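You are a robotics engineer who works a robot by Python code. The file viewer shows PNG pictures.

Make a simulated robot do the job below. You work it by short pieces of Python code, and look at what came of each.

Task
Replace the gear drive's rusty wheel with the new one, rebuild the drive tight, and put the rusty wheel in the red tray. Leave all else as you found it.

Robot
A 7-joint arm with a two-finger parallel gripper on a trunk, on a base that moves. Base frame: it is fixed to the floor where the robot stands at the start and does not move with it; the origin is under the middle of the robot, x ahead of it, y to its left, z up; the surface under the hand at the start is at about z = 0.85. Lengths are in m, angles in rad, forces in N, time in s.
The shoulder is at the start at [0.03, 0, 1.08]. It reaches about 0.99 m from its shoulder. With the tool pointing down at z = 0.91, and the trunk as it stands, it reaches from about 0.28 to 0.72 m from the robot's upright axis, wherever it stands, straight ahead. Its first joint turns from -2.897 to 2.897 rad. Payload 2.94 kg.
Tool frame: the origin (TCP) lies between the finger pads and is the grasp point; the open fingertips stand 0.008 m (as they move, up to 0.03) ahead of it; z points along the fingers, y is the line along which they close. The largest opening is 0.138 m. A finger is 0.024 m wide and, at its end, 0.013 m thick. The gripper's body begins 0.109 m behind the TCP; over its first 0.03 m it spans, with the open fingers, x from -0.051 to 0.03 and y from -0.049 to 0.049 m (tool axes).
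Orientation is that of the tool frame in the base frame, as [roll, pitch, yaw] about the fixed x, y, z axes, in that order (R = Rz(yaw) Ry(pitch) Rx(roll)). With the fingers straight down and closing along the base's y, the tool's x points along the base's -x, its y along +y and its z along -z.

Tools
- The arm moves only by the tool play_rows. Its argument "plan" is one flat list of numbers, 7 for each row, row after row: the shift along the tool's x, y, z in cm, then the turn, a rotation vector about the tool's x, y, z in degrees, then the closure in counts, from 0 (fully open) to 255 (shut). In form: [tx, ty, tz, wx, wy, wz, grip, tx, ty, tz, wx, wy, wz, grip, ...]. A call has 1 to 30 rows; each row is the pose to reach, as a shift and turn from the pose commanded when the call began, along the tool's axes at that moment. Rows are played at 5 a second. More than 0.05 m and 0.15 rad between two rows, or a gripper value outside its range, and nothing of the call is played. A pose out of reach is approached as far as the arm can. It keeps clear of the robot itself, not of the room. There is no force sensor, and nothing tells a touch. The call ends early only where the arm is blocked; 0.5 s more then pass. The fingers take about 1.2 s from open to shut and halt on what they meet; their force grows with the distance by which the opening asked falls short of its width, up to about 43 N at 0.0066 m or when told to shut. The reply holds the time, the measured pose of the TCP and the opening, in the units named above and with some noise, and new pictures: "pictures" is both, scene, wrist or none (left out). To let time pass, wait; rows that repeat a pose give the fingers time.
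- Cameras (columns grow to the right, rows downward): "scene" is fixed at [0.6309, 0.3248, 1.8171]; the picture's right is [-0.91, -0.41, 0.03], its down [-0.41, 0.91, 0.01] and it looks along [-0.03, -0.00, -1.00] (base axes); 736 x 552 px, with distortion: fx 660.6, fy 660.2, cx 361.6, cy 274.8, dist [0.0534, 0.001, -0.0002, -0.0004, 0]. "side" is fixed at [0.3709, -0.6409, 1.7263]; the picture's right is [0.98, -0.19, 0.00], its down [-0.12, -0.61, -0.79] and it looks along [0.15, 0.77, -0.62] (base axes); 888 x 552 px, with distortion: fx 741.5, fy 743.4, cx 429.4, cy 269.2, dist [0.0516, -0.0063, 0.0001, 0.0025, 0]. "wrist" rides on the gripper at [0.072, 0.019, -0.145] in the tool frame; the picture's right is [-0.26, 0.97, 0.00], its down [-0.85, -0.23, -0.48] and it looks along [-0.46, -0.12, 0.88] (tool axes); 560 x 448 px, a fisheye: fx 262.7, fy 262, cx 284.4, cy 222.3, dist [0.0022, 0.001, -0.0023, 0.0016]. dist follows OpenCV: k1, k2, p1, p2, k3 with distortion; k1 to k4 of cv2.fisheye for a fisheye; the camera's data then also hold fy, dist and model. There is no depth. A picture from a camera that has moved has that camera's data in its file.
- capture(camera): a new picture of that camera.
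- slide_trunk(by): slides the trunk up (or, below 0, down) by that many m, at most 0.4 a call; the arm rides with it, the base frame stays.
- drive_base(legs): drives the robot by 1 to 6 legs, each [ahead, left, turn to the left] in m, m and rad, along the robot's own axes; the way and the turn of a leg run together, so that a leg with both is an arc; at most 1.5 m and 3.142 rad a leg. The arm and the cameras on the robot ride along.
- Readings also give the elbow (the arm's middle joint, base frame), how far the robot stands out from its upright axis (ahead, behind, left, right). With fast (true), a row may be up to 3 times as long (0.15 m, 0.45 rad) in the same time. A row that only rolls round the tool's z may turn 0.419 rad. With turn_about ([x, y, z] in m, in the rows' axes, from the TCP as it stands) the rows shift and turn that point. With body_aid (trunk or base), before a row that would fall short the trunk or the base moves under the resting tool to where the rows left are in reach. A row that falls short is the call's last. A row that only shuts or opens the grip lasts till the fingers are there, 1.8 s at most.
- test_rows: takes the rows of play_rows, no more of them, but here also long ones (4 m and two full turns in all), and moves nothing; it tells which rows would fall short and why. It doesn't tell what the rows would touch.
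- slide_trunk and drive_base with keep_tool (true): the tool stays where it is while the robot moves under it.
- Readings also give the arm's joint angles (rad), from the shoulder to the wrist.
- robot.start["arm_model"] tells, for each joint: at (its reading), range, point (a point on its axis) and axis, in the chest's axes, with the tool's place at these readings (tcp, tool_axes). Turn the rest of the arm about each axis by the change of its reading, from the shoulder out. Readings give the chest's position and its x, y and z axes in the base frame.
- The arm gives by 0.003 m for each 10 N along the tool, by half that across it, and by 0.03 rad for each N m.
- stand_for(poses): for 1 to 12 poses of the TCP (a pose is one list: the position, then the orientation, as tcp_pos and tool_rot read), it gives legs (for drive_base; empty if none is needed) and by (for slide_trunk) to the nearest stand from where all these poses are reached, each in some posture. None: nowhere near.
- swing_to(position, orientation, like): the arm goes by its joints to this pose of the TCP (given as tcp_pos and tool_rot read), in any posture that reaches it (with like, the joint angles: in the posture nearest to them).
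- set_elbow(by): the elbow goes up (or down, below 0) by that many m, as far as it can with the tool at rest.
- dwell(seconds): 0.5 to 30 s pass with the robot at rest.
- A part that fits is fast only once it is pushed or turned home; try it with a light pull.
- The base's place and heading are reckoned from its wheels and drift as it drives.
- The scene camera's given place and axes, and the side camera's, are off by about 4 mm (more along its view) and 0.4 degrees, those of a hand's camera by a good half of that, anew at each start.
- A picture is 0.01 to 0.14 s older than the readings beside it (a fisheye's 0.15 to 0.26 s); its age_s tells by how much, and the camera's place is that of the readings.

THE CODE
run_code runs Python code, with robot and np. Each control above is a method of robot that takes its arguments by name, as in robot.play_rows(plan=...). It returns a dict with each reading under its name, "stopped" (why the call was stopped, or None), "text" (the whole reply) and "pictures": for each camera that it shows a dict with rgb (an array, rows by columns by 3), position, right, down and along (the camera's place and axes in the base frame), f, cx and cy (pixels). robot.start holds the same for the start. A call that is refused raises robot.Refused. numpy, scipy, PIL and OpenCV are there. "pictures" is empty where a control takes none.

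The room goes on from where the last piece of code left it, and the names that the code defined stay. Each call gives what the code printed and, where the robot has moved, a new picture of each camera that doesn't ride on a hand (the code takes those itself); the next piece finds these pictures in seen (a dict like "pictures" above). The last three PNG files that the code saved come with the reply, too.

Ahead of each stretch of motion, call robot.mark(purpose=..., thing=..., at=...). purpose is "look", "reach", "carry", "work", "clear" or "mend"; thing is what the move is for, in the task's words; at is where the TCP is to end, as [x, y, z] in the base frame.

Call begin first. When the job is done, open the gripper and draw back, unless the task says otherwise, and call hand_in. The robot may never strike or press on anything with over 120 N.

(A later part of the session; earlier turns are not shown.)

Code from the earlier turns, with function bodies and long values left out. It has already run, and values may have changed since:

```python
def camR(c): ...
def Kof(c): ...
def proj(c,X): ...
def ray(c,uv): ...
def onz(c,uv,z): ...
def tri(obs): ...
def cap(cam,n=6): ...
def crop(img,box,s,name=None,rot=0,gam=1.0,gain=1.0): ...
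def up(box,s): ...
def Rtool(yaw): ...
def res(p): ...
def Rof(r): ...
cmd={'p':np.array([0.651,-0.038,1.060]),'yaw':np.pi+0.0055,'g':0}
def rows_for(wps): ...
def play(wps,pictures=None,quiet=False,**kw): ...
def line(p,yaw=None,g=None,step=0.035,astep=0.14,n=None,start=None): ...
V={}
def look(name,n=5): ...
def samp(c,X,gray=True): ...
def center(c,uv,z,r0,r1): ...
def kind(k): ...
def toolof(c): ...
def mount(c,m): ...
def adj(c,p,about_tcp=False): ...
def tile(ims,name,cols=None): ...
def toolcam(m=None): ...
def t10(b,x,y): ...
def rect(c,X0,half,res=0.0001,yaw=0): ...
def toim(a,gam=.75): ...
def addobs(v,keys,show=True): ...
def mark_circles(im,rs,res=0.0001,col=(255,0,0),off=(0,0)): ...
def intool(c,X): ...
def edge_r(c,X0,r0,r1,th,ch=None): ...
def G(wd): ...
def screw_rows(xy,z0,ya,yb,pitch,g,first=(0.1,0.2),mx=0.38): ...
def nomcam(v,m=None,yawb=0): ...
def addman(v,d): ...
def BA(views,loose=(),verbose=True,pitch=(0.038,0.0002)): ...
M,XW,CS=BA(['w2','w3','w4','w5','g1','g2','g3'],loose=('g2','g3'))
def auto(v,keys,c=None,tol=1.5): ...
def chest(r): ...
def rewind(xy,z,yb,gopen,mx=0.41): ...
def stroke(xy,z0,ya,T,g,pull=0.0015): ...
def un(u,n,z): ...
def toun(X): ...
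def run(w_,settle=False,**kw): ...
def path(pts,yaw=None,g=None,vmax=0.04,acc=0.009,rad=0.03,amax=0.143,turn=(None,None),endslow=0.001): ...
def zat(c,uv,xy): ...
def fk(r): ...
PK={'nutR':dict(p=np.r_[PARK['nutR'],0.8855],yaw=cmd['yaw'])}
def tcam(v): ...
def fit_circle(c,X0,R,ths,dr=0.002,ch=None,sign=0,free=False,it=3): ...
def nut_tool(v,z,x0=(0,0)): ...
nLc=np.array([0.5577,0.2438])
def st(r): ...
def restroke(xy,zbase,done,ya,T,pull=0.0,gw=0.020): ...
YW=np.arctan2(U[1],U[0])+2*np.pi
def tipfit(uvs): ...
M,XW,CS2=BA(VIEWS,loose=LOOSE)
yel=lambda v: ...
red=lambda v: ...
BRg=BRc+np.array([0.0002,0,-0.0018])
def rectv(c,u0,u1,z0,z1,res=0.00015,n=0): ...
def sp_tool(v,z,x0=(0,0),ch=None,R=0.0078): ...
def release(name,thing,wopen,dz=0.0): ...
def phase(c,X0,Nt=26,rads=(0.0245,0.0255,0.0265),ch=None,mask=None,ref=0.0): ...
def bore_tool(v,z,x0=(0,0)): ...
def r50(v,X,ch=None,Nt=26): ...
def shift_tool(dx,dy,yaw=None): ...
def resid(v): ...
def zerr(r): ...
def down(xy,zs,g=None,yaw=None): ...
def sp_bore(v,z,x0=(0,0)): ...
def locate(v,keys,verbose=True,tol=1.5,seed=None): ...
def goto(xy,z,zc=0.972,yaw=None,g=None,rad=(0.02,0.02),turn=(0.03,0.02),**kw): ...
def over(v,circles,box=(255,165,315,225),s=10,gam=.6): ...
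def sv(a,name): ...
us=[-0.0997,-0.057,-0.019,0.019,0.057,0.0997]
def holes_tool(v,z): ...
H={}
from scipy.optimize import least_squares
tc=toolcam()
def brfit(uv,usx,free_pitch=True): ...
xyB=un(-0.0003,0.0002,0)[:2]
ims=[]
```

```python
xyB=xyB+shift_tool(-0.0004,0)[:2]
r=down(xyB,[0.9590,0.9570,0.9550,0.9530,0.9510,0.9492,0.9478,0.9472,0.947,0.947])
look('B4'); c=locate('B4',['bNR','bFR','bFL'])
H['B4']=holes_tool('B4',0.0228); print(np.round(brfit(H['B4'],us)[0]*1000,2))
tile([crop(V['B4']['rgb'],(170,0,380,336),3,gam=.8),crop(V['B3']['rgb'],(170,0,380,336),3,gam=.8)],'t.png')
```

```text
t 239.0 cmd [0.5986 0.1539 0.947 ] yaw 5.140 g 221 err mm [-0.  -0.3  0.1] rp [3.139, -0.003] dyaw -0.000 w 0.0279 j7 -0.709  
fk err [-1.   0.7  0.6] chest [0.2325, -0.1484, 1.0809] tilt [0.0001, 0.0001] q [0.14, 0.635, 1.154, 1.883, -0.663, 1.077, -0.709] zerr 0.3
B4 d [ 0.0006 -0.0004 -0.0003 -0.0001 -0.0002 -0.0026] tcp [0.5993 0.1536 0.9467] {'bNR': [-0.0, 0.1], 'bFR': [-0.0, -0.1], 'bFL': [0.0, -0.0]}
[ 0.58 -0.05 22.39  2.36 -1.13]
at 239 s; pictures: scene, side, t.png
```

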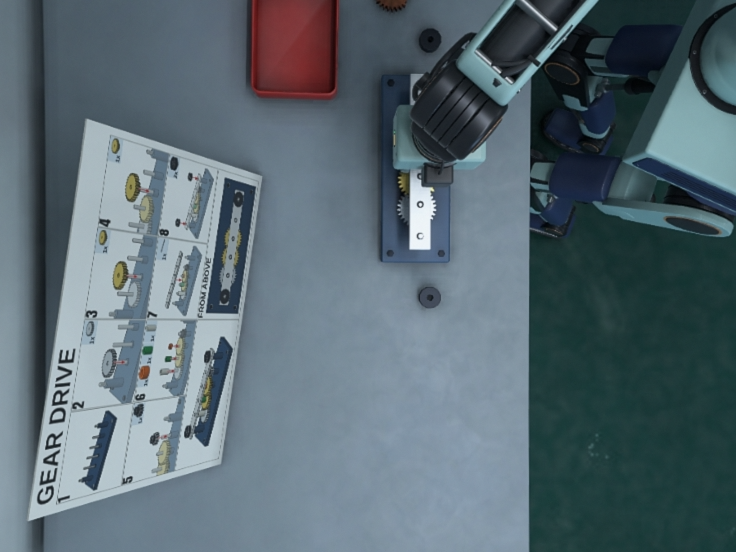

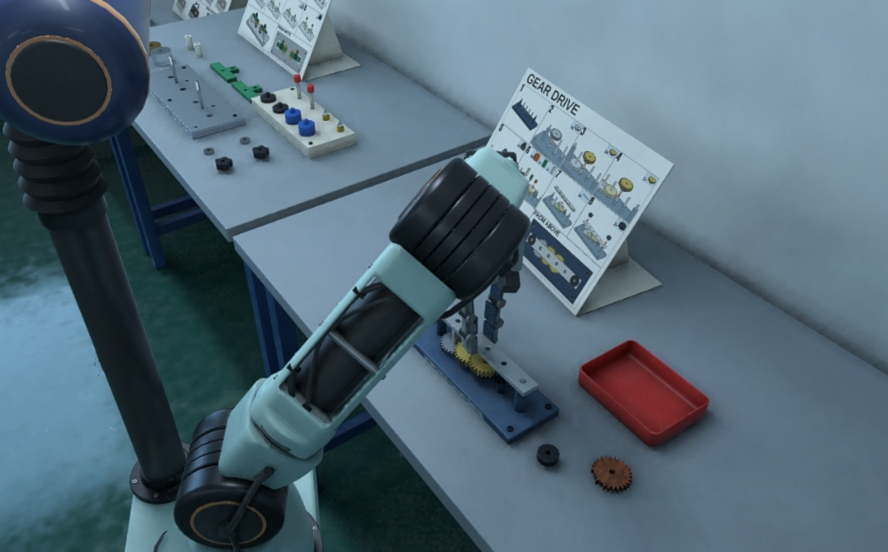

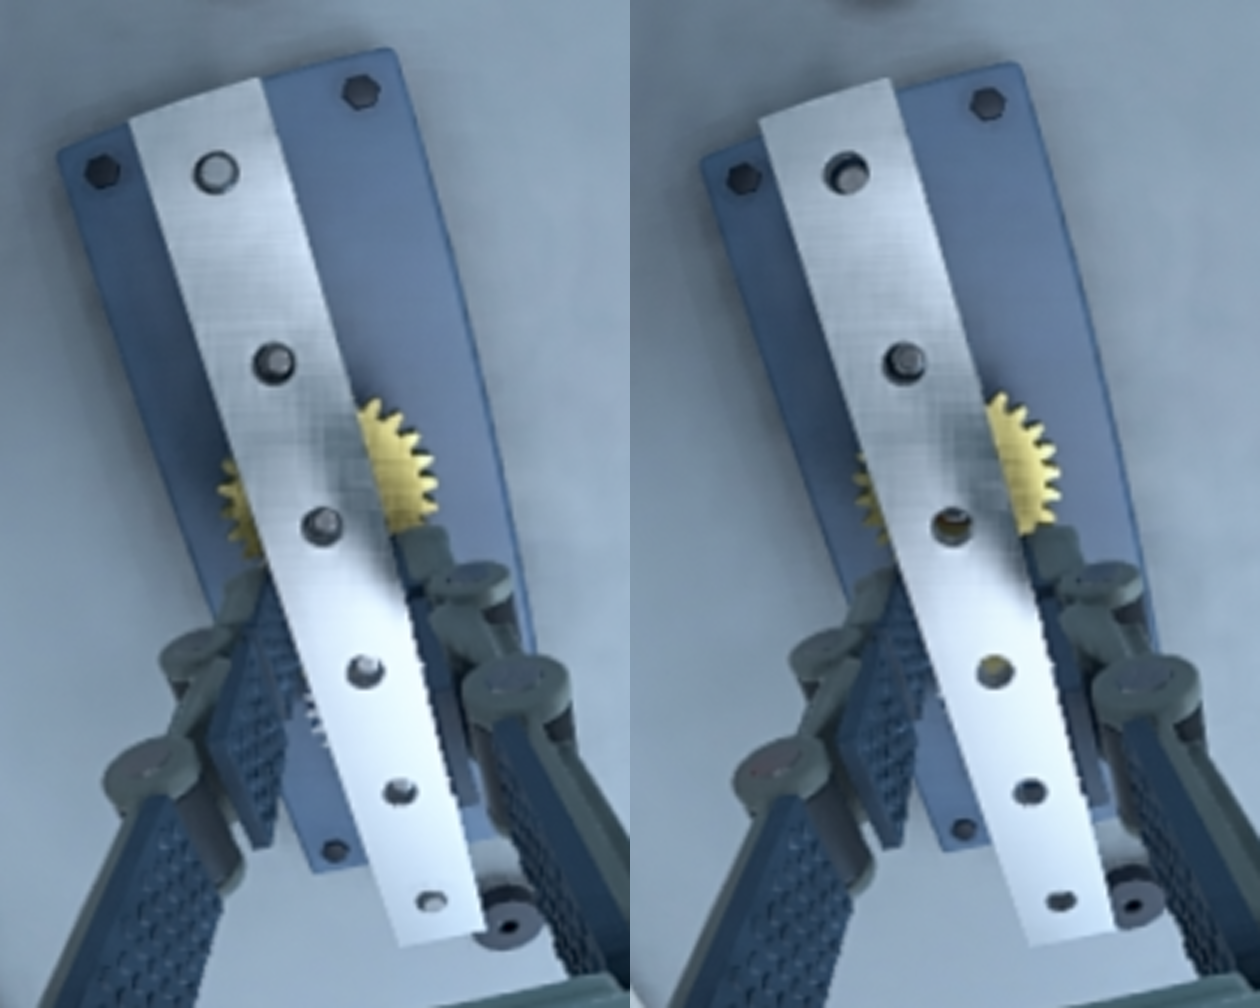

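```python
r=down(xyB,[0.9450,0.9428,0.9410,0.9400,0.9394,0.9392,0.9392])
look('B5'); c=locate('B5',['bNR','bFR','bFL'])
print(np.round(brfit(holes_tool('B5',0.0222),us)[0]*1000,2), np.round(brfit(holes_tool('b2',0.0215),us)[0]*1000,2))
tile([crop(V['B5']['rgb'],(170,0,380,336),3,gam=.8),crop(V['b2']['rgb'],(170,0,380,336),3,gam=.8)],'t.png')
```

```text
t 240.5 cmd [0.5986 0.1539 0.9392] yaw 5.140 g 221 err mm [1.2 0.2 1.7] rp [3.139, -0.001] dyaw -0.000 w 0.0279 j7 -0.703  
fk err [ 0.5 -0.2  2.7] chest [0.2324, -0.1486, 1.081] tilt [-0.0002, -0.0002] q [0.133, 0.642, 1.141, 1.888, -0.674, 1.065, -0.703] zerr 2.2
B5 d [ 0.0008 -0.0008  0.0014  0.0002 -0.0002 -0.0019] tcp [0.5994 0.1531 0.9406] {'bNR': [-0.0, 0.0], 'bFR': [-0.0, -0.1], 'bFL': [0.0, 0.0]}
[ 0.65  0.03 22.18  0.43 -5.37] [-0.49 -0.07 20.88  1.38 -5.24]
at 241 s; pictures: scene, side, t.png
```

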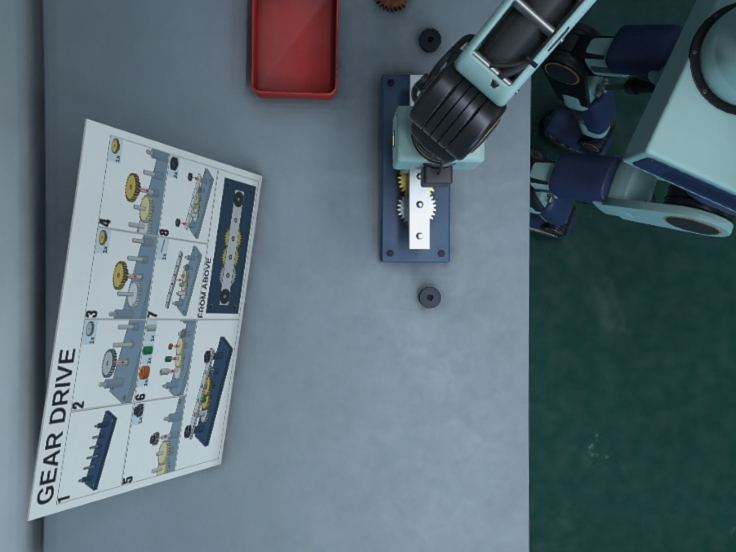

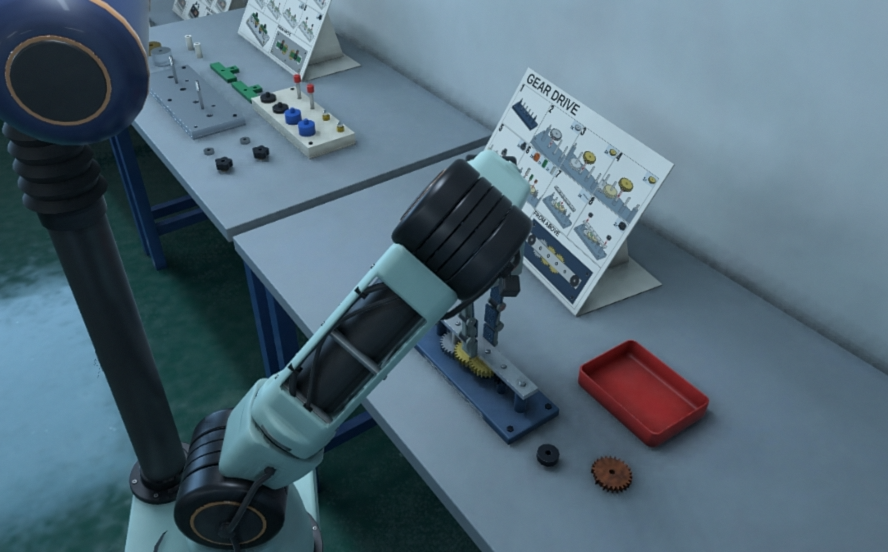

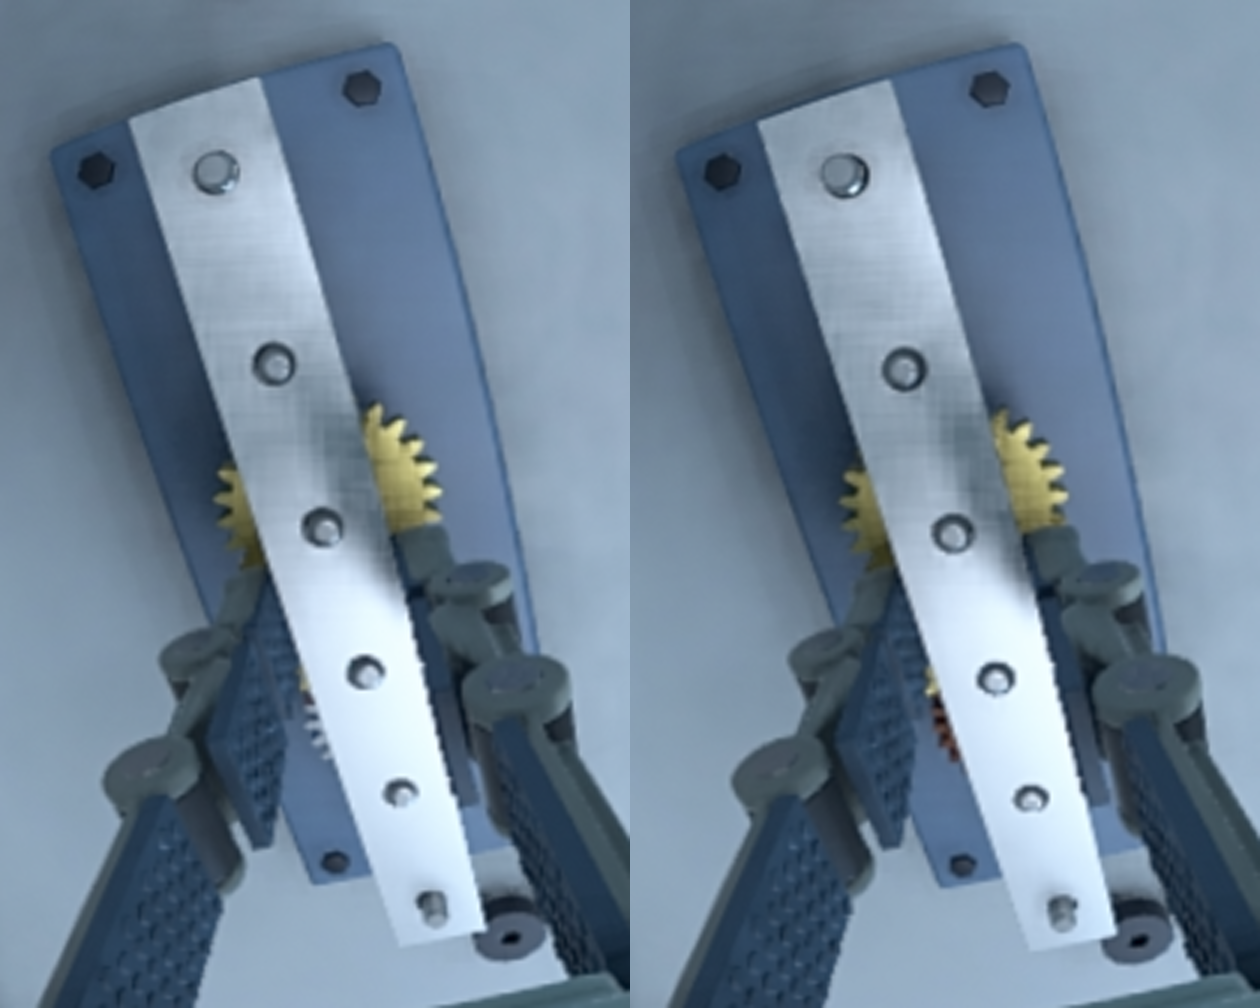

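```python
release('bridgeon','bridge',0.046,dz=0.001)
pn=PK['nutL']['p'].copy()
robot.mark(purpose="reach",thing="left nut",at=pn.tolist())
goto(pn[:2],0.8838,zc=0.975,yaw=YW+np.radians(60),g=G(0.046),turn=(0.025,0.035))
look('NL1')
print(nut_tool('NL1',0.0188))
tile([crop(V['NL1']['rgb'],(170,60,420,336),3,gam=.7),over('NL1',[(0,0,0.0188,0.0155),(0,0,0.0188,0.004)],box=(245,160,325,240),s=10)],'t.png')
```

```text
t 241.2 cmd [0.5986 0.1539 0.9402] yaw 5.140 g 170 err mm [-0.2  0.7  0.4] rp [3.139, -0.001] dyaw -0.000 w 0.0458 j7 -0.702  
t 244.9 cmd [0.5034 0.313  0.8838] yaw 6.188 g 170 err mm [-0.9  0.3  0.2] rp [3.139, -0.002] dyaw -0.000 w 0.0458 j7 -1.283  
    chest [0.2325, -0.1484, 1.0809] tilt [0.0, 0.0]
fk err [-1.4  0.6  1.4] chest [0.2325, -0.1484, 1.0809] tilt [0.0, 0.0] q [-0.342, 0.965, 1.157, 1.674, -0.956, 1.176, -1.283]
[-0.0007 -0.001   0.0188]
at 245 s; pictures: scene, side, t.png
```

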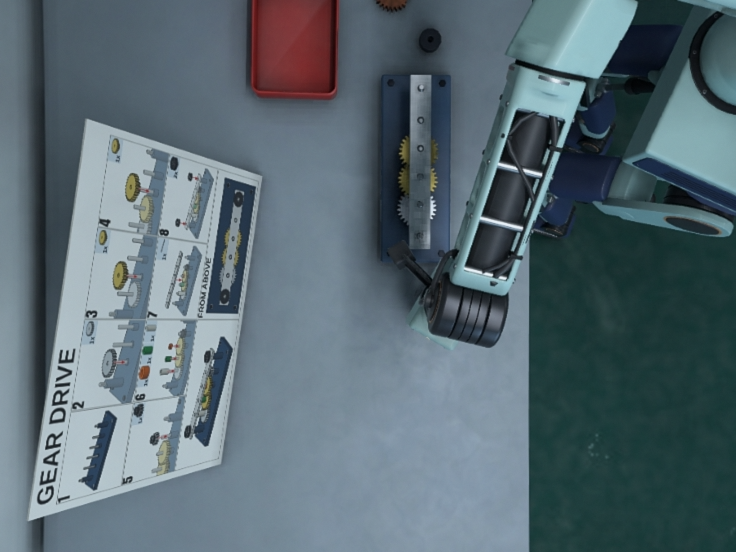

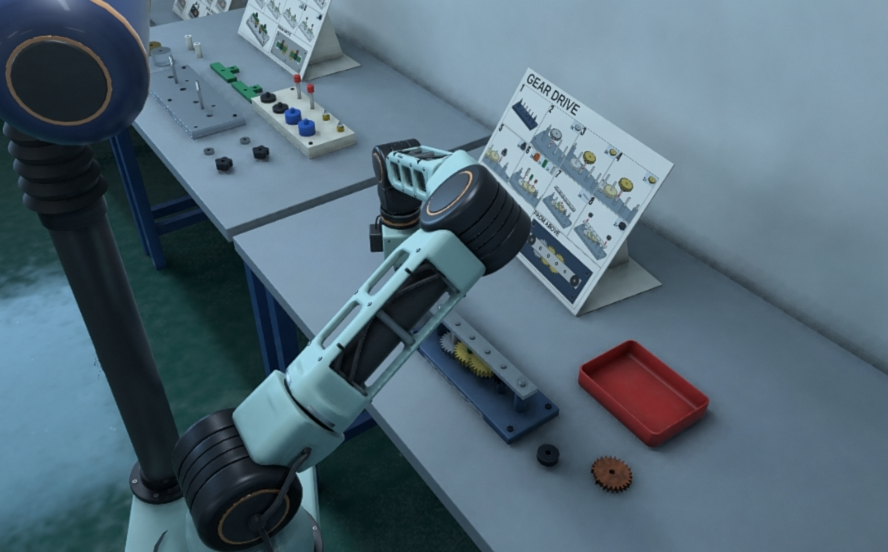

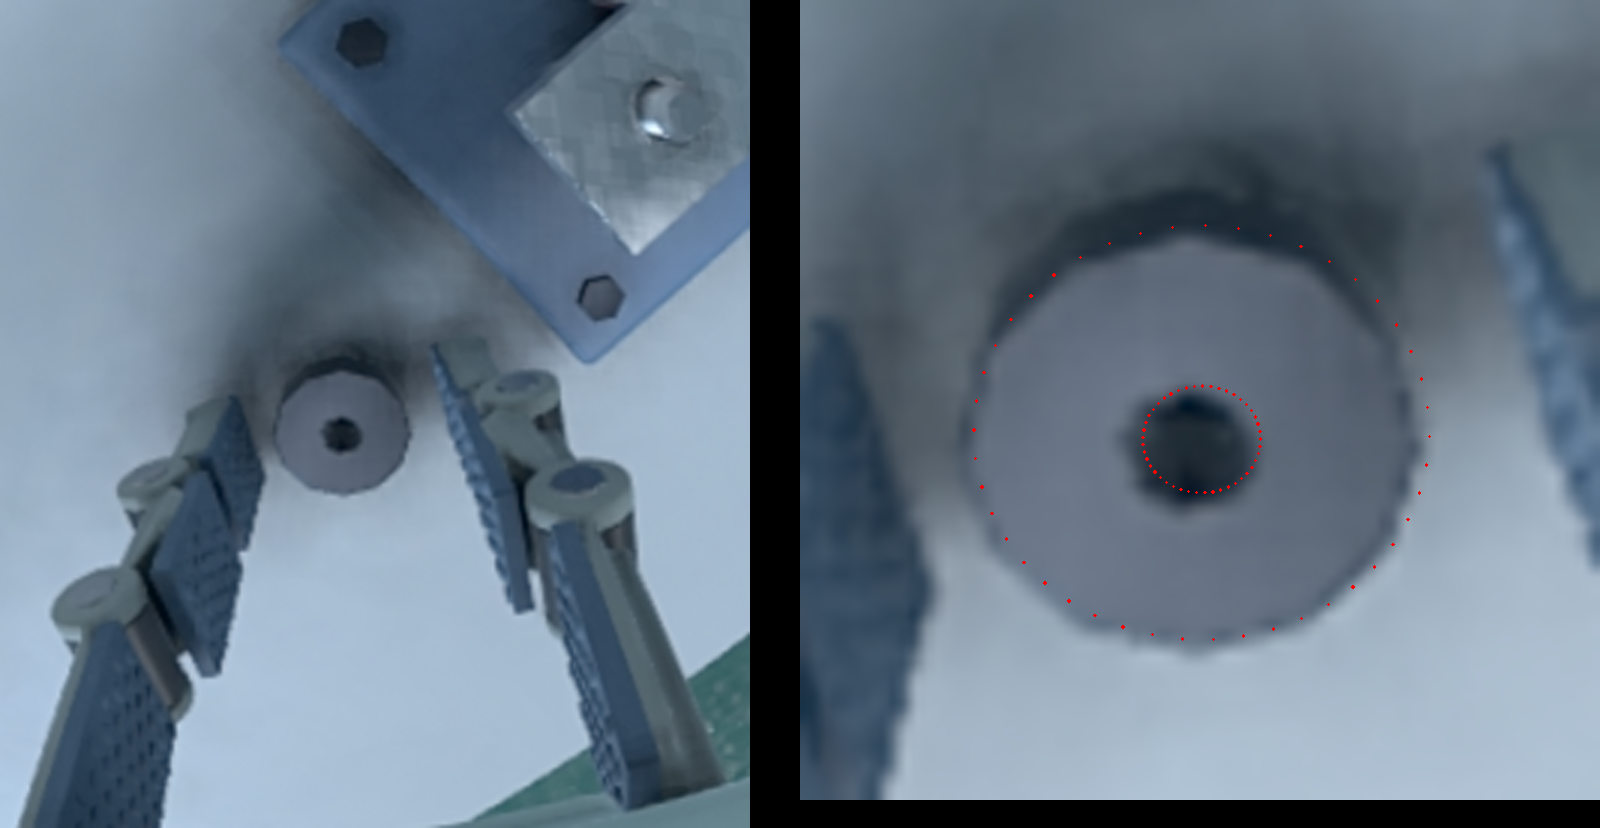

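```python
r=play([(cmd['p'],cmd['yaw'],G(0.020))]); look('NL2')
nt=nut_tool('NL2',0.0188); print(nt,bore_tool('NL2',0.0188))
assert abs(r['gripper_width']-0.031)<0.0015
for k in ['q1','q2','n3','n4','n5','n6','n7']: print(k,V[k]['cmd'],bore_tool(k,0.0195))
yLh=6.973
robot.mark(purpose="carry",thing="left nut",at=[nLc[0],nLc[1],0.959])
goto(nLc,0.9645,zc=0.980,yaw=yLh,turn=(0.02,0.008),rad=(0.025,0.012))
look('NL3'); print(nut_tool('NL3',0.0188),bore_tool('NL3',0.0188))
tile([crop(V['NL3']['rgb'],(100,0,520,336),2,gam=.7),over('NL3',[(0,0,0.0188,0.0155),(0,0,0.0188,0.004)],box=(245,160,325,240),s=10)],'t.png')
```

```text
t 245.7 cmd [0.5034 0.313  0.8838] yaw 6.188 g 218 err mm [-1.   0.4  0.4] rp [3.139, -0.002] dyaw -0.000 w 0.0307 j7 -1.283  
[-0.0014 -0.0001  0.0188] [-0.0013 -0.0001  0.0188]
q1 {'p': array([0.5034, 0.313 , 0.8838]), 'yaw': np.float64(5.140469511508525), 'g': np.float64(218.04347826086956)} [-0.0008 -0.0001  0.0195]
q2 {'p': array([0.5034, 0.313 , 0.8838]), 'yaw': np.float64(5.140469511508525), 'g': 170.00000000000003} [-0.0006  0.      0.0195]
n3 {'p': array([0.5577, 0.2438, 0.9539]), 'yaw': np.float64(7.496189137315645), 'g': 218.04347826086956} [0.0029 0.0002 0.0195]
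n4 {'p': array([0.5577, 0.2438, 0.9551]), 'yaw': np.float64(6.972590361717346), 'g': 218.04347826086956} [0.0026 0.0005 0.0195]
n5 {'p': array([0.5577, 0.2438, 0.9562]), 'yaw': np.float64(6.972590361717346), 'g': 218.04347826086956} [0.0033 0.0004 0.0195]
n6 {'p': array([0.5577, 0.2438, 0.9574]), 'yaw': np.float64(6.972590361717346), 'g': 218.04347826086956} [0.0016 0.0004 0.0195]
n7 {'p': array([0.5577, 0.2438, 0.9615]), 'yaw': np.float64(6.972590361717346), 'g': 218.04347826086956} [-0.001  -0.0002  0.0195]
t 248.6 cmd [0.5577 0.2438 0.9645] yaw 6.973 g 218 err mm [ 0.9 -0.1 -0.7] rp [3.139, 0.002] dyaw 0.002 w 0.0307 j7 -2.182  
    chest [0.2327, -0.1487, 1.0791] tilt [0.0, 0.0]
fk err [-0.1 -0.2  0.4] chest [0.2327, -0.1487, 1.0791] tilt [0.0, 0.0] q [-0.03, 0.955, 1.442, 1.716, -0.969, 1.386, -2.182]
[-0.0013 -0.0001  0.0188] [0.0011 0.0008 0.0188]
at 249 s; pictures: scene, side, t.png
```

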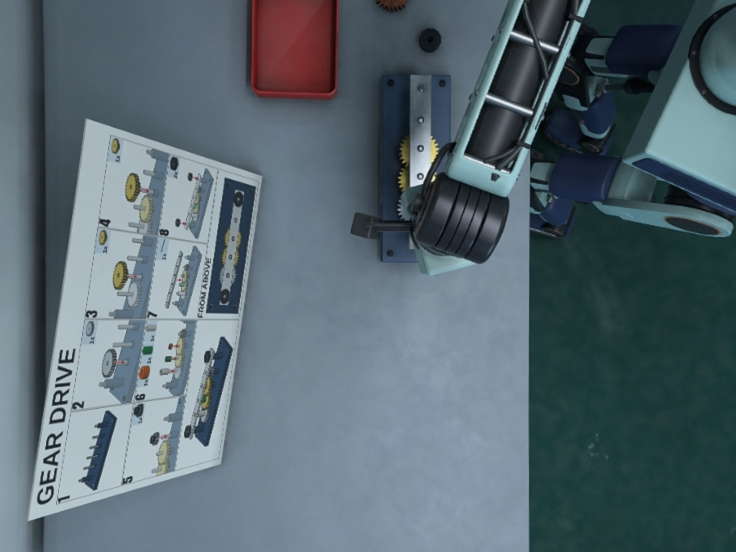

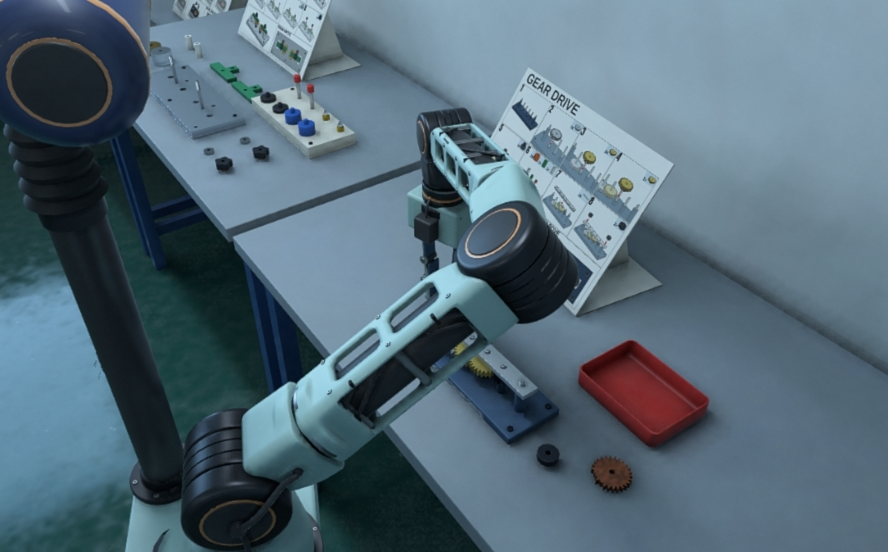

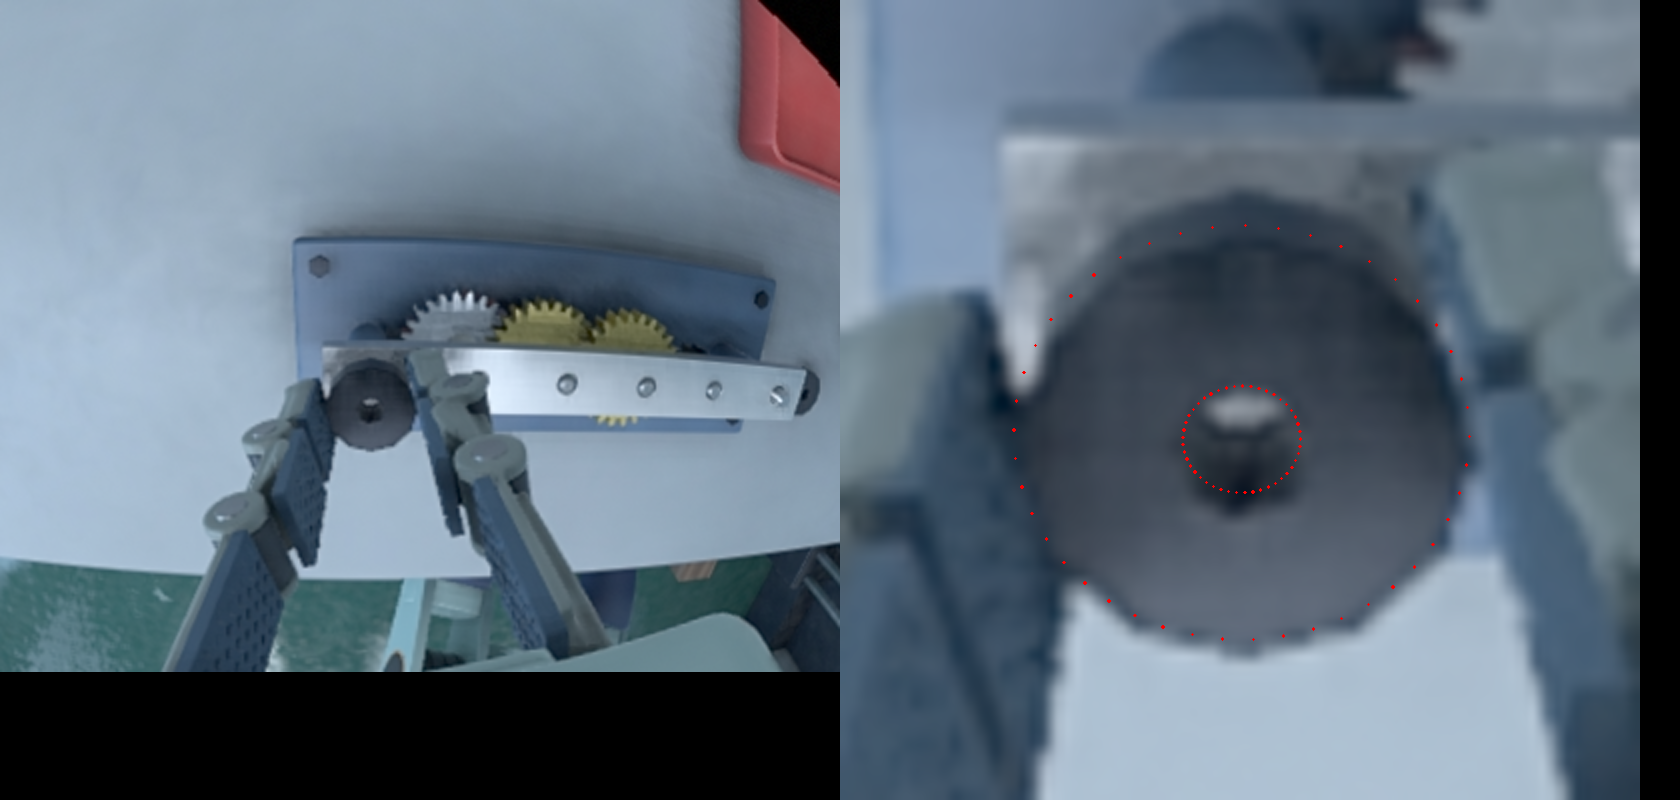

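```python
for v in ['NL3','n7','n6','n5']:
    c=locate(v,['bFL','bFR','s2','s3','s4','bNR'])
    print('   stud in tool',np.round(intool(c,XW['tL'])*1000,2), np.round(intool(c,XW['nutL'])*1000,2),'nut',np.round(nut_tool(v,0.0188)*1000,2))
tile([over(v,[(0,0,0.0188,0.0155),(0,0,0.0188,0.004)],box=(245,160,325,240),s=8) for v in ['NL3','n7','n6','n5']],'t.png',cols=2)
```

```text
NL3 d [ 0.0005 -0.0001 -0.0012 -0.0031 -0.002  -0.0003] tcp [0.5582 0.2437 0.9633] {'bFL': [0.1, 0.0], 'bFR': [0.3, -0.0], 's2': [-0.1, 0.1], 's3': [-0.1, -0.1], 's4': [0.0, 0.0]}
   stud in tool [-0.53 -0.02 37.29] [-0.42 -0.78 29.15] nut [-1.28 -0.13 18.8 ]
n7 d [ 0.0004 -0.0003 -0.0006  0.0003 -0.0001 -0.0216] tcp [0.5581 0.2435 0.9609] {'bFL': [0.0, -0.1], 'bFR': [-0.0, 0.0], 's2': [0.0, -0.0], 's3': [0.0, 0.1], 's4': [-0.1, -0.0]}
   stud in tool [-0.25  0.   34.9 ] [-0.16 -0.8  26.77] nut [-0.46 -0.24 18.8 ]
n6 d [ 0.0004 -0.0019 -0.0012  0.0009  0.0013 -0.0045] tcp [0.5581 0.2419 0.9562] {'bFR': [-0.2, 0.1], 's2': [-0.0, 0.1], 's3': [0.1, -0.2]}
   stud in tool [ 0.77 -1.17 30.18] [ 0.87 -1.99 22.04] nut [-0.48 -0.21 18.8 ]
n5 d [ 0.0017 -0.0001  0.0006 -0.0002 -0.0005 -0.0073] tcp [0.5594 0.2437 0.9569] {'bFL': [-0.0, -0.0], 's4': [0.0, 0.0]}
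   stud in tool [-1.47 -0.64 30.88] [-1.37 -1.44 22.74] nut [-0.47 -0.17 18.8 ]
at 249 s; pictures: t.png
```

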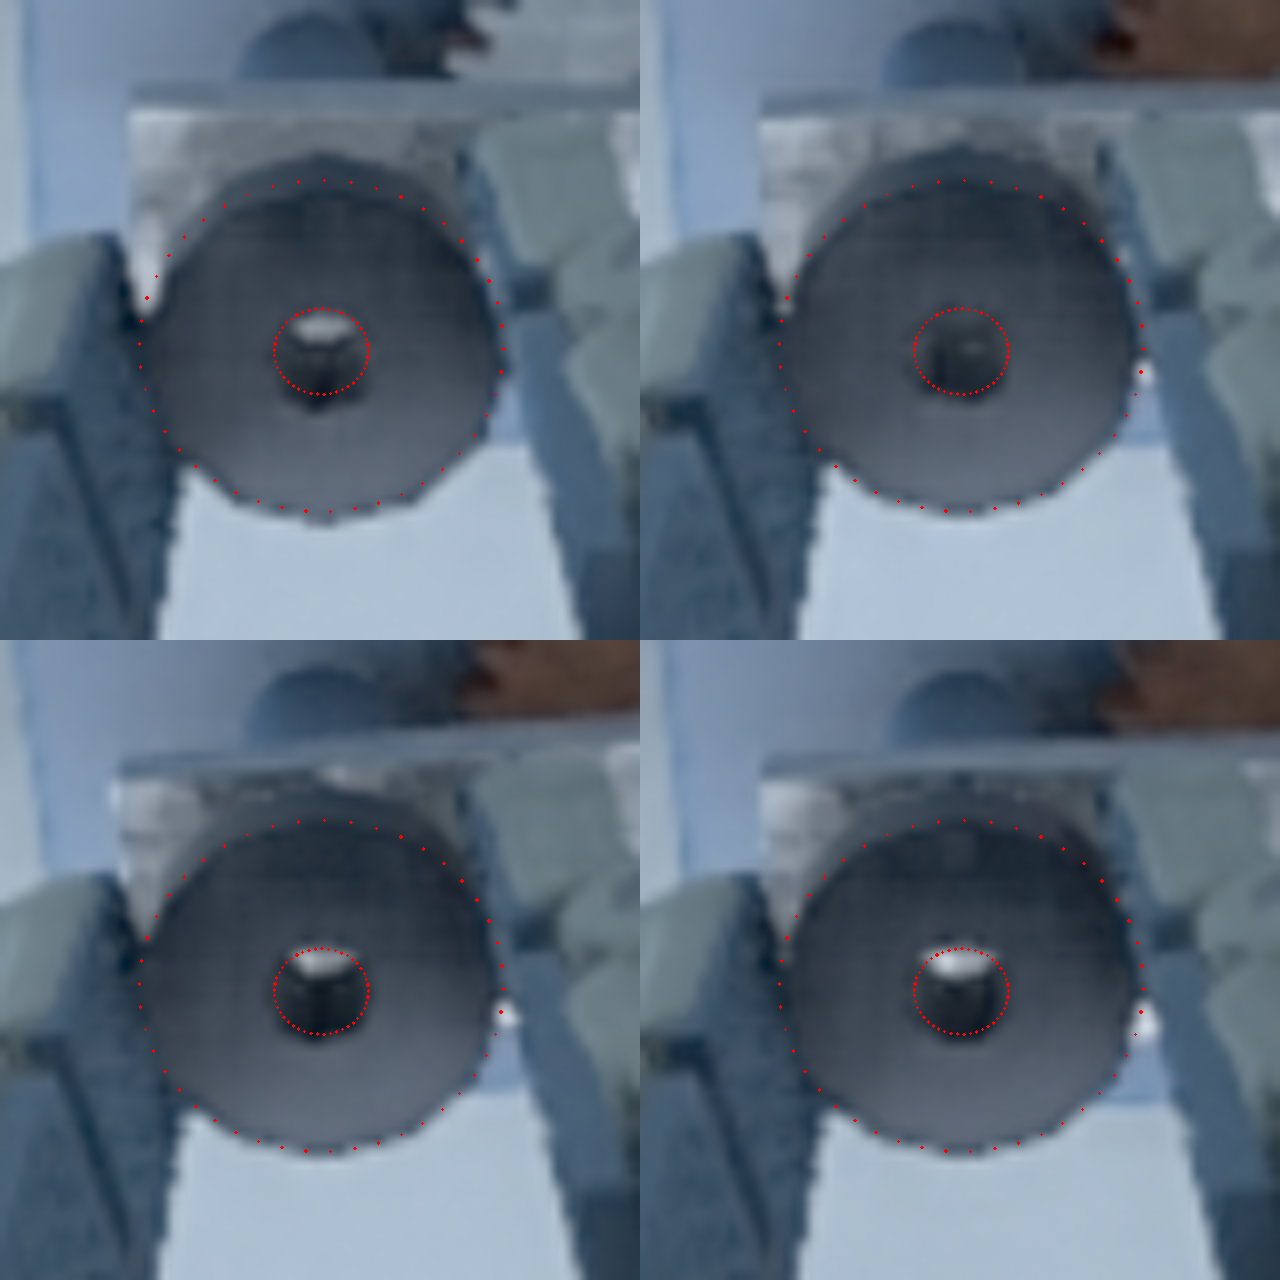

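```python
xyL=nLc+shift_tool(0.0006,0.0)[:2]
r=down(xyL,[0.9625,0.9605,0.9590,0.9578,0.9570,0.9568,0.9568])
look('NL4'); c=locate('NL4',['bFL','bFR','s2','s3','s4','bNR'])
print('   stud in tool',np.round(intool(c,XW['tL'])*1000,2),'nut',np.round(nut_tool('NL4',0.0188)*1000,2))
tile([over(v,[(0,0,0.0188,0.0155),(0,0,0.0188,0.004)],box=(245,160,325,240),s=8) for v in ['NL4','n5']],'t.png',cols=2)
```

```text
t 250.1 cmd [0.5582 0.2442 0.9568] yaw 6.973 g 218 err mm [ 0.3 -0.2  1.1] rp [3.142, 0.0] dyaw 0.003 w 0.0307 j7 -2.178  
fk err [-1.4  1.1  1.7] chest [0.2325, -0.1487, 1.0791] tilt [-0.0002, 0.0001] q [-0.033, 0.962, 1.433, 1.723, -0.976, 1.37, -2.178] zerr 1.4
NL4 d [ 0.0001  0.001   0.0008 -0.0014 -0.0018  0.0002] tcp [0.5583 0.2452 0.9576] {'bFL': [0.0, -0.1], 'bFR': [0.3, 0.0], 's2': [-0.1, 0.2], 's3': [-0.0, -0.1], 's4': [-0.1, -0.1]}
   stud in tool [-1.55  1.16 31.57] nut [-1.2  -0.07 18.8 ]
at 250 s; pictures: scene, side, t.png
```

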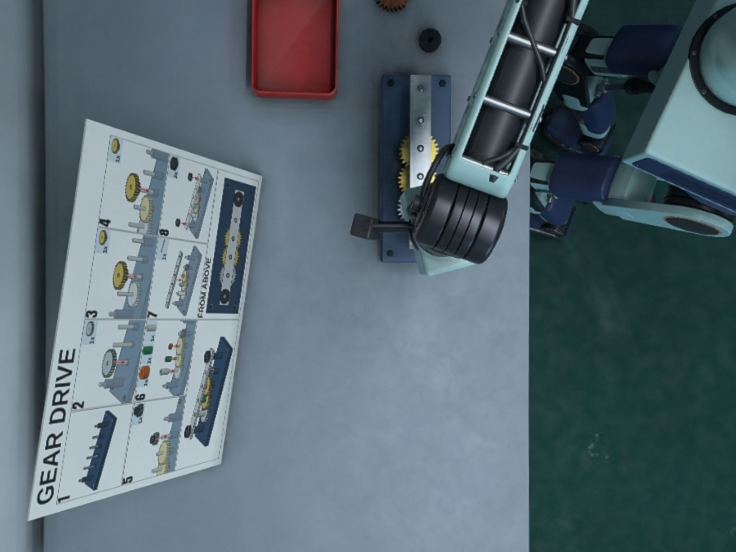

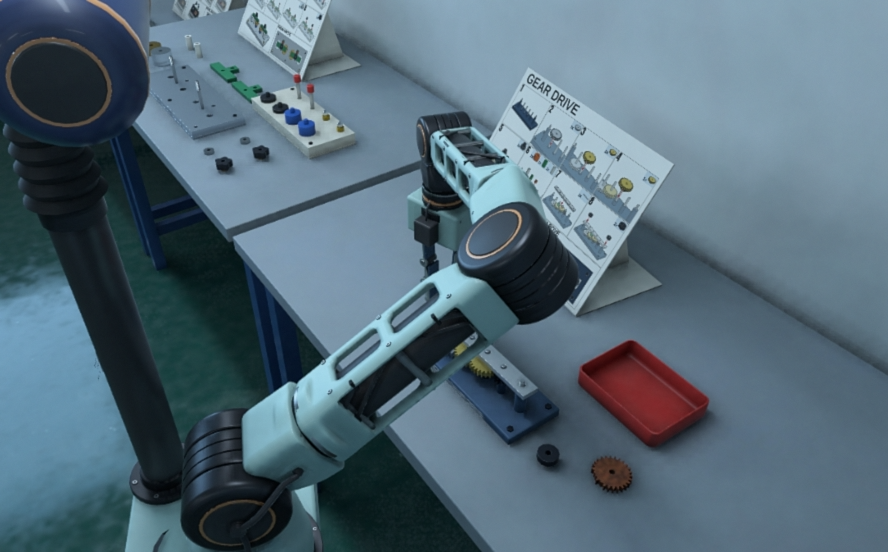

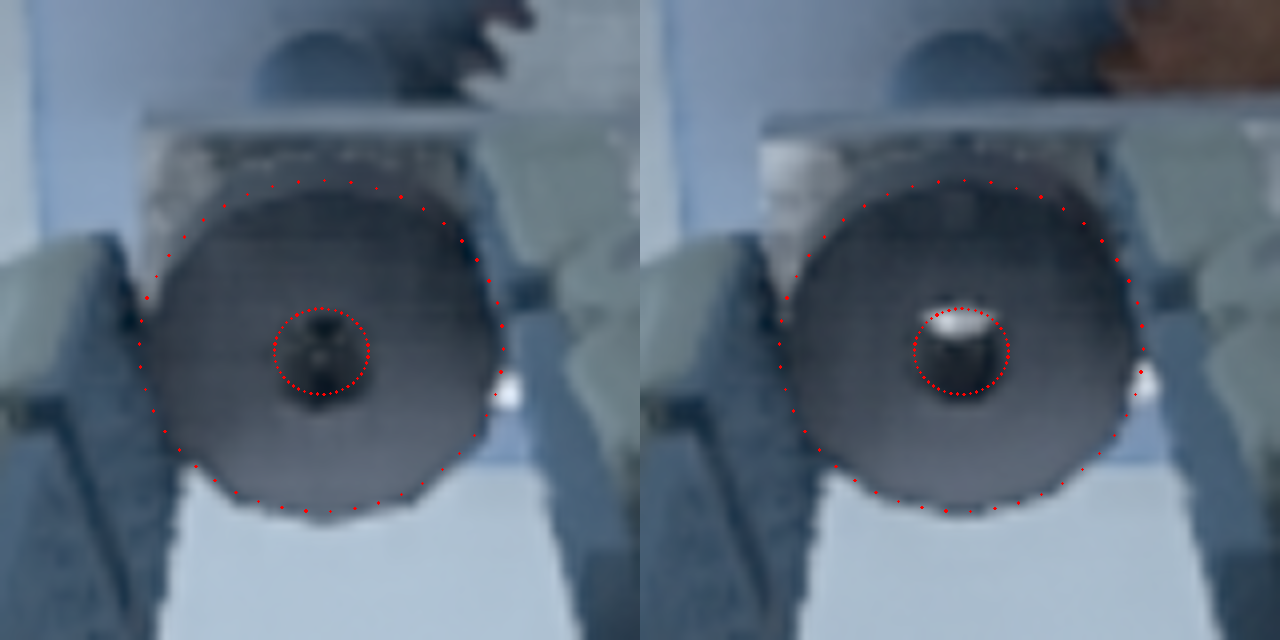

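```python
robot.mark(purpose="work",thing="left nut",at=[nLc[0],nLc[1],0.953])
def stroke_about(z0,T,g,pull,a):
    a=np.array(a,float); y_=cmd['yaw']; p_=cmd['p'].copy()
    w_=stroke(p_[:2],z0,y_,T,g,pull)
    try:
        r=play(w_,turn_about=a.tolist(),quiet=True)
        cmd['p']=cmd['p']+(Rtool(y_)-Rtool(cmd['yaw']))@np.r_[a[:2],0]
    except robot.Refused as e:
        print('refused',e); r=play(w_,quiet=True)
    print(r['clock'],cmd,'err',np.round((np.array(r['tcp_pos'])-cmd['p'])*1000,1),'dyaw %.3f'%((r['tool_rot'][2]-cmd['yaw']+np.pi)%(2*np.pi)-np.pi),r['tool_rot'],r['gripper_width'],r['stopped']); print(st(r),'zerr %.1f'%(zerr(r)*1000))
    return r
r=stroke_about(0.9568,-np.radians(330),G(0.020),-0.0003,[-0.0007,0,0])
look('NL5'); print(np.round(nut_tool('NL5',0.0188)*1000,2))
tile([crop(V['NL5']['rgb'],(100,0,520,336),2,gam=.7),over('NL5',[(0,0,0.0188,0.0155),(0,0,0.0188,0.004)],box=(245,160,325,240),s=8)],'t.png')
```

```text
253.9 {'p': array([0.5579, 0.2444, 0.9554]), 'yaw': np.float64(1.2134134684187128), 'g': 218.04347826086956} err [-0.5  0.5  1.5] dyaw 0.004 [3.141, -0.005, 1.217] 0.0307 None
fk err [-0.3  1.4  1.6] chest [0.2333, -0.1482, 1.0798] tilt [-0.0004, 0.0] q [-0.71, 0.438, 0.272, 1.73, -0.136, 0.988, 2.964] zerr 1.6
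[-1.13 -0.18 18.8 ]
at 254 s; pictures: scene, side, t.png
```

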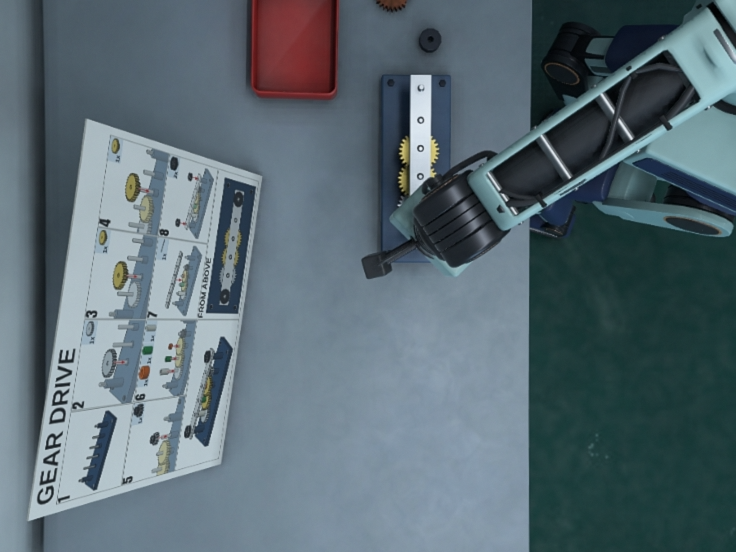

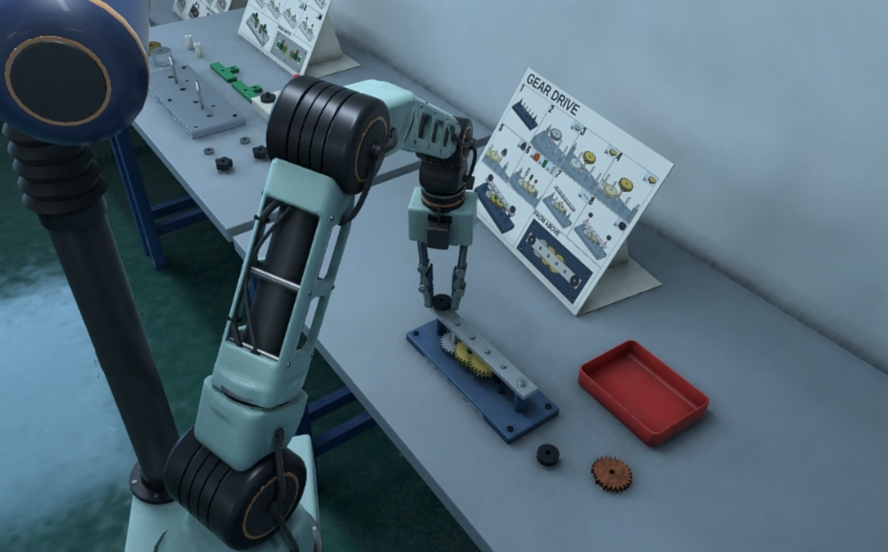

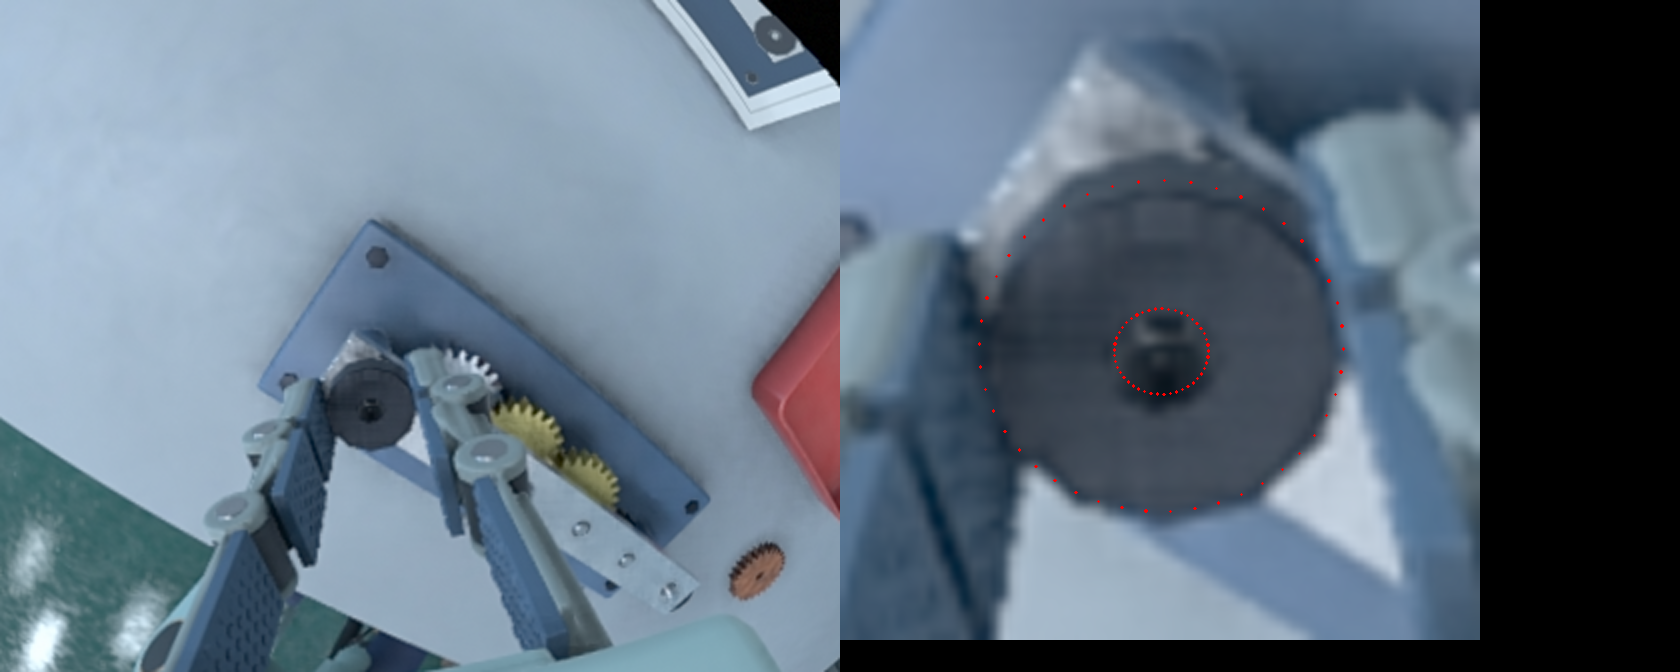

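```python
def rew2(xy,z,yb,gopen,mx=0.41):
    p0=cmd['p'].copy(); ya=cmd['yaw']; T=abs(yb-ya); s=np.sign(yb-ya)
    w_=[(p0,ya,gopen)]
    n=int(np.ceil((T-0.29)/mx)); a=[0.14]+list(0.14+(T-0.29)*np.arange(1,n+1)/n)+[T]
    for x in a: w_.append((np.r_[xy,p0[2]+(z-p0[2])*x/T],ya+s*x,gopen))
    return w_
def rep(r): print('   ',st(r),'zerr %.1f'%(zerr(r)*1000))
def tight_stroke(xy,zg,ya,Tdeg,press=0.0,gw=0.020):
    w_=rew2(xy,zg,ya,G(0.042)); w_.append((np.r_[xy,zg],ya,G(gw)))
    r=play(w_); rep(r)
    assert abs(r['gripper_width']-0.031)<0.0012 and not r['stopped']
    r=play(stroke(xy,zg,ya,-np.radians(Tdeg),G(gw),-press)); rep(r)
    assert not r['stopped']
    return r
def lag(r): return (r['tool_rot'][2]-cmd['yaw']+np.pi)%(2*np.pi)-np.pi
for k in range(1,4):
    r=tight_stroke(nLc,0.9570-(k-1)*0.001146,yLh,330,press=0.0005)
    look('NLs%d'%k,3); print(np.round(nut_tool('NLs%d'%k,0.0188)*1000,2))
    if abs(lag(r))>0.012 or abs(r['gripper_width']-0.0307)>0.0004: break
tile([over('NLs%d'%j,[(0,0,0.0188,0.0155),(0,0,0.0188,0.004)],box=(245,160,325,240),s=6) for j in range(1,k+1)],'t.png')
```

```text
t 258.6 cmd [0.5577 0.2438 0.957 ] yaw 6.973 g 218 err mm [-0.5  0.2 -0.4] rp [-3.141, 0.001] dyaw 0.005 w 0.0307 j7 -2.171  
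    fk err [-1.   1.  -1.2] chest [0.2335, -0.1479, 1.0787] tilt [0.0, 0.0002] q [-0.028, 0.974, 1.442, 1.73, -0.986, 1.374, -2.171] zerr -0.8
t 262.4 cmd [0.5577 0.2438 0.9554] yaw 1.213 g 218 err mm [-0.8  0.  -0.9] rp [-3.138, 0.0] dyaw 0.003 w 0.0307 j7 2.953  
    fk err [-1.6  0.5 -0.3] chest [0.2324, -0.1486, 1.0802] tilt [-0.0002, -0.0001] q [-0.728, 0.44, 0.248, 1.731, -0.124, 0.988, 2.953] zerr -0.6
[-0.35 -0.33 18.8 ]
t 267.1 cmd [0.5577 0.2438 0.9559] yaw 6.973 g 218 err mm [0.4 0.  0.6] rp [-3.139, 0.002] dyaw -0.002 w 0.0307 j7 -2.166  
    fk err [-0.8  0.3  0. ] chest [0.2326, -0.1485, 1.0802] tilt [0.0, 0.0] q [-0.03, 0.976, 1.438, 1.728, -0.988, 1.374, -2.166] zerr 0.3
t 270.9 cmd [0.5577 0.2438 0.9542] yaw 1.213 g 218 err mm [-1.4  0.9  1. ] rp [-3.14, -0.002] dyaw 0.001 w 0.0307 j7 2.953  
    fk err [-1.6  1.3  0.9] chest [0.2326, -0.1484, 1.0802] tilt [0.0, 0.0001] q [-0.73, 0.438, 0.246, 1.733, -0.122, 0.984, 2.953] zerr 1.0
[-0.3  -0.19 18.8 ]
t 275.6 cmd [0.5577 0.2438 0.9547] yaw 6.973 g 218 err mm [-1.1  1.2 -0.9] rp [-3.139, 0.002] dyaw 0.004 w 0.0307 j7 -2.168  
    fk err [-2.   0.6 -0.2] chest [0.2326, -0.1484, 1.0798] tilt [0.0, 0.0] q [-0.03, 0.976, 1.438, 1.733, -0.99, 1.37, -2.168] zerr -0.6
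t 279.4 cmd [0.5577 0.2438 0.9531] yaw 1.213 g 218 err mm [-0.8  1.   0.1] rp [-3.141, 0.001] dyaw -0.000 w 0.0307 j7 2.969  
    fk err [-2.6  0.7  0.2] chest [0.2323, -0.1485, 1.0803] tilt [-0.0003, -0.0001] q [-0.712, 0.442, 0.271, 1.737, -0.138, 0.981, 2.969] zerr 0.2
[ 0.28 -0.28 18.8 ]
at 279 s; pictures: scene, side, t.png
```

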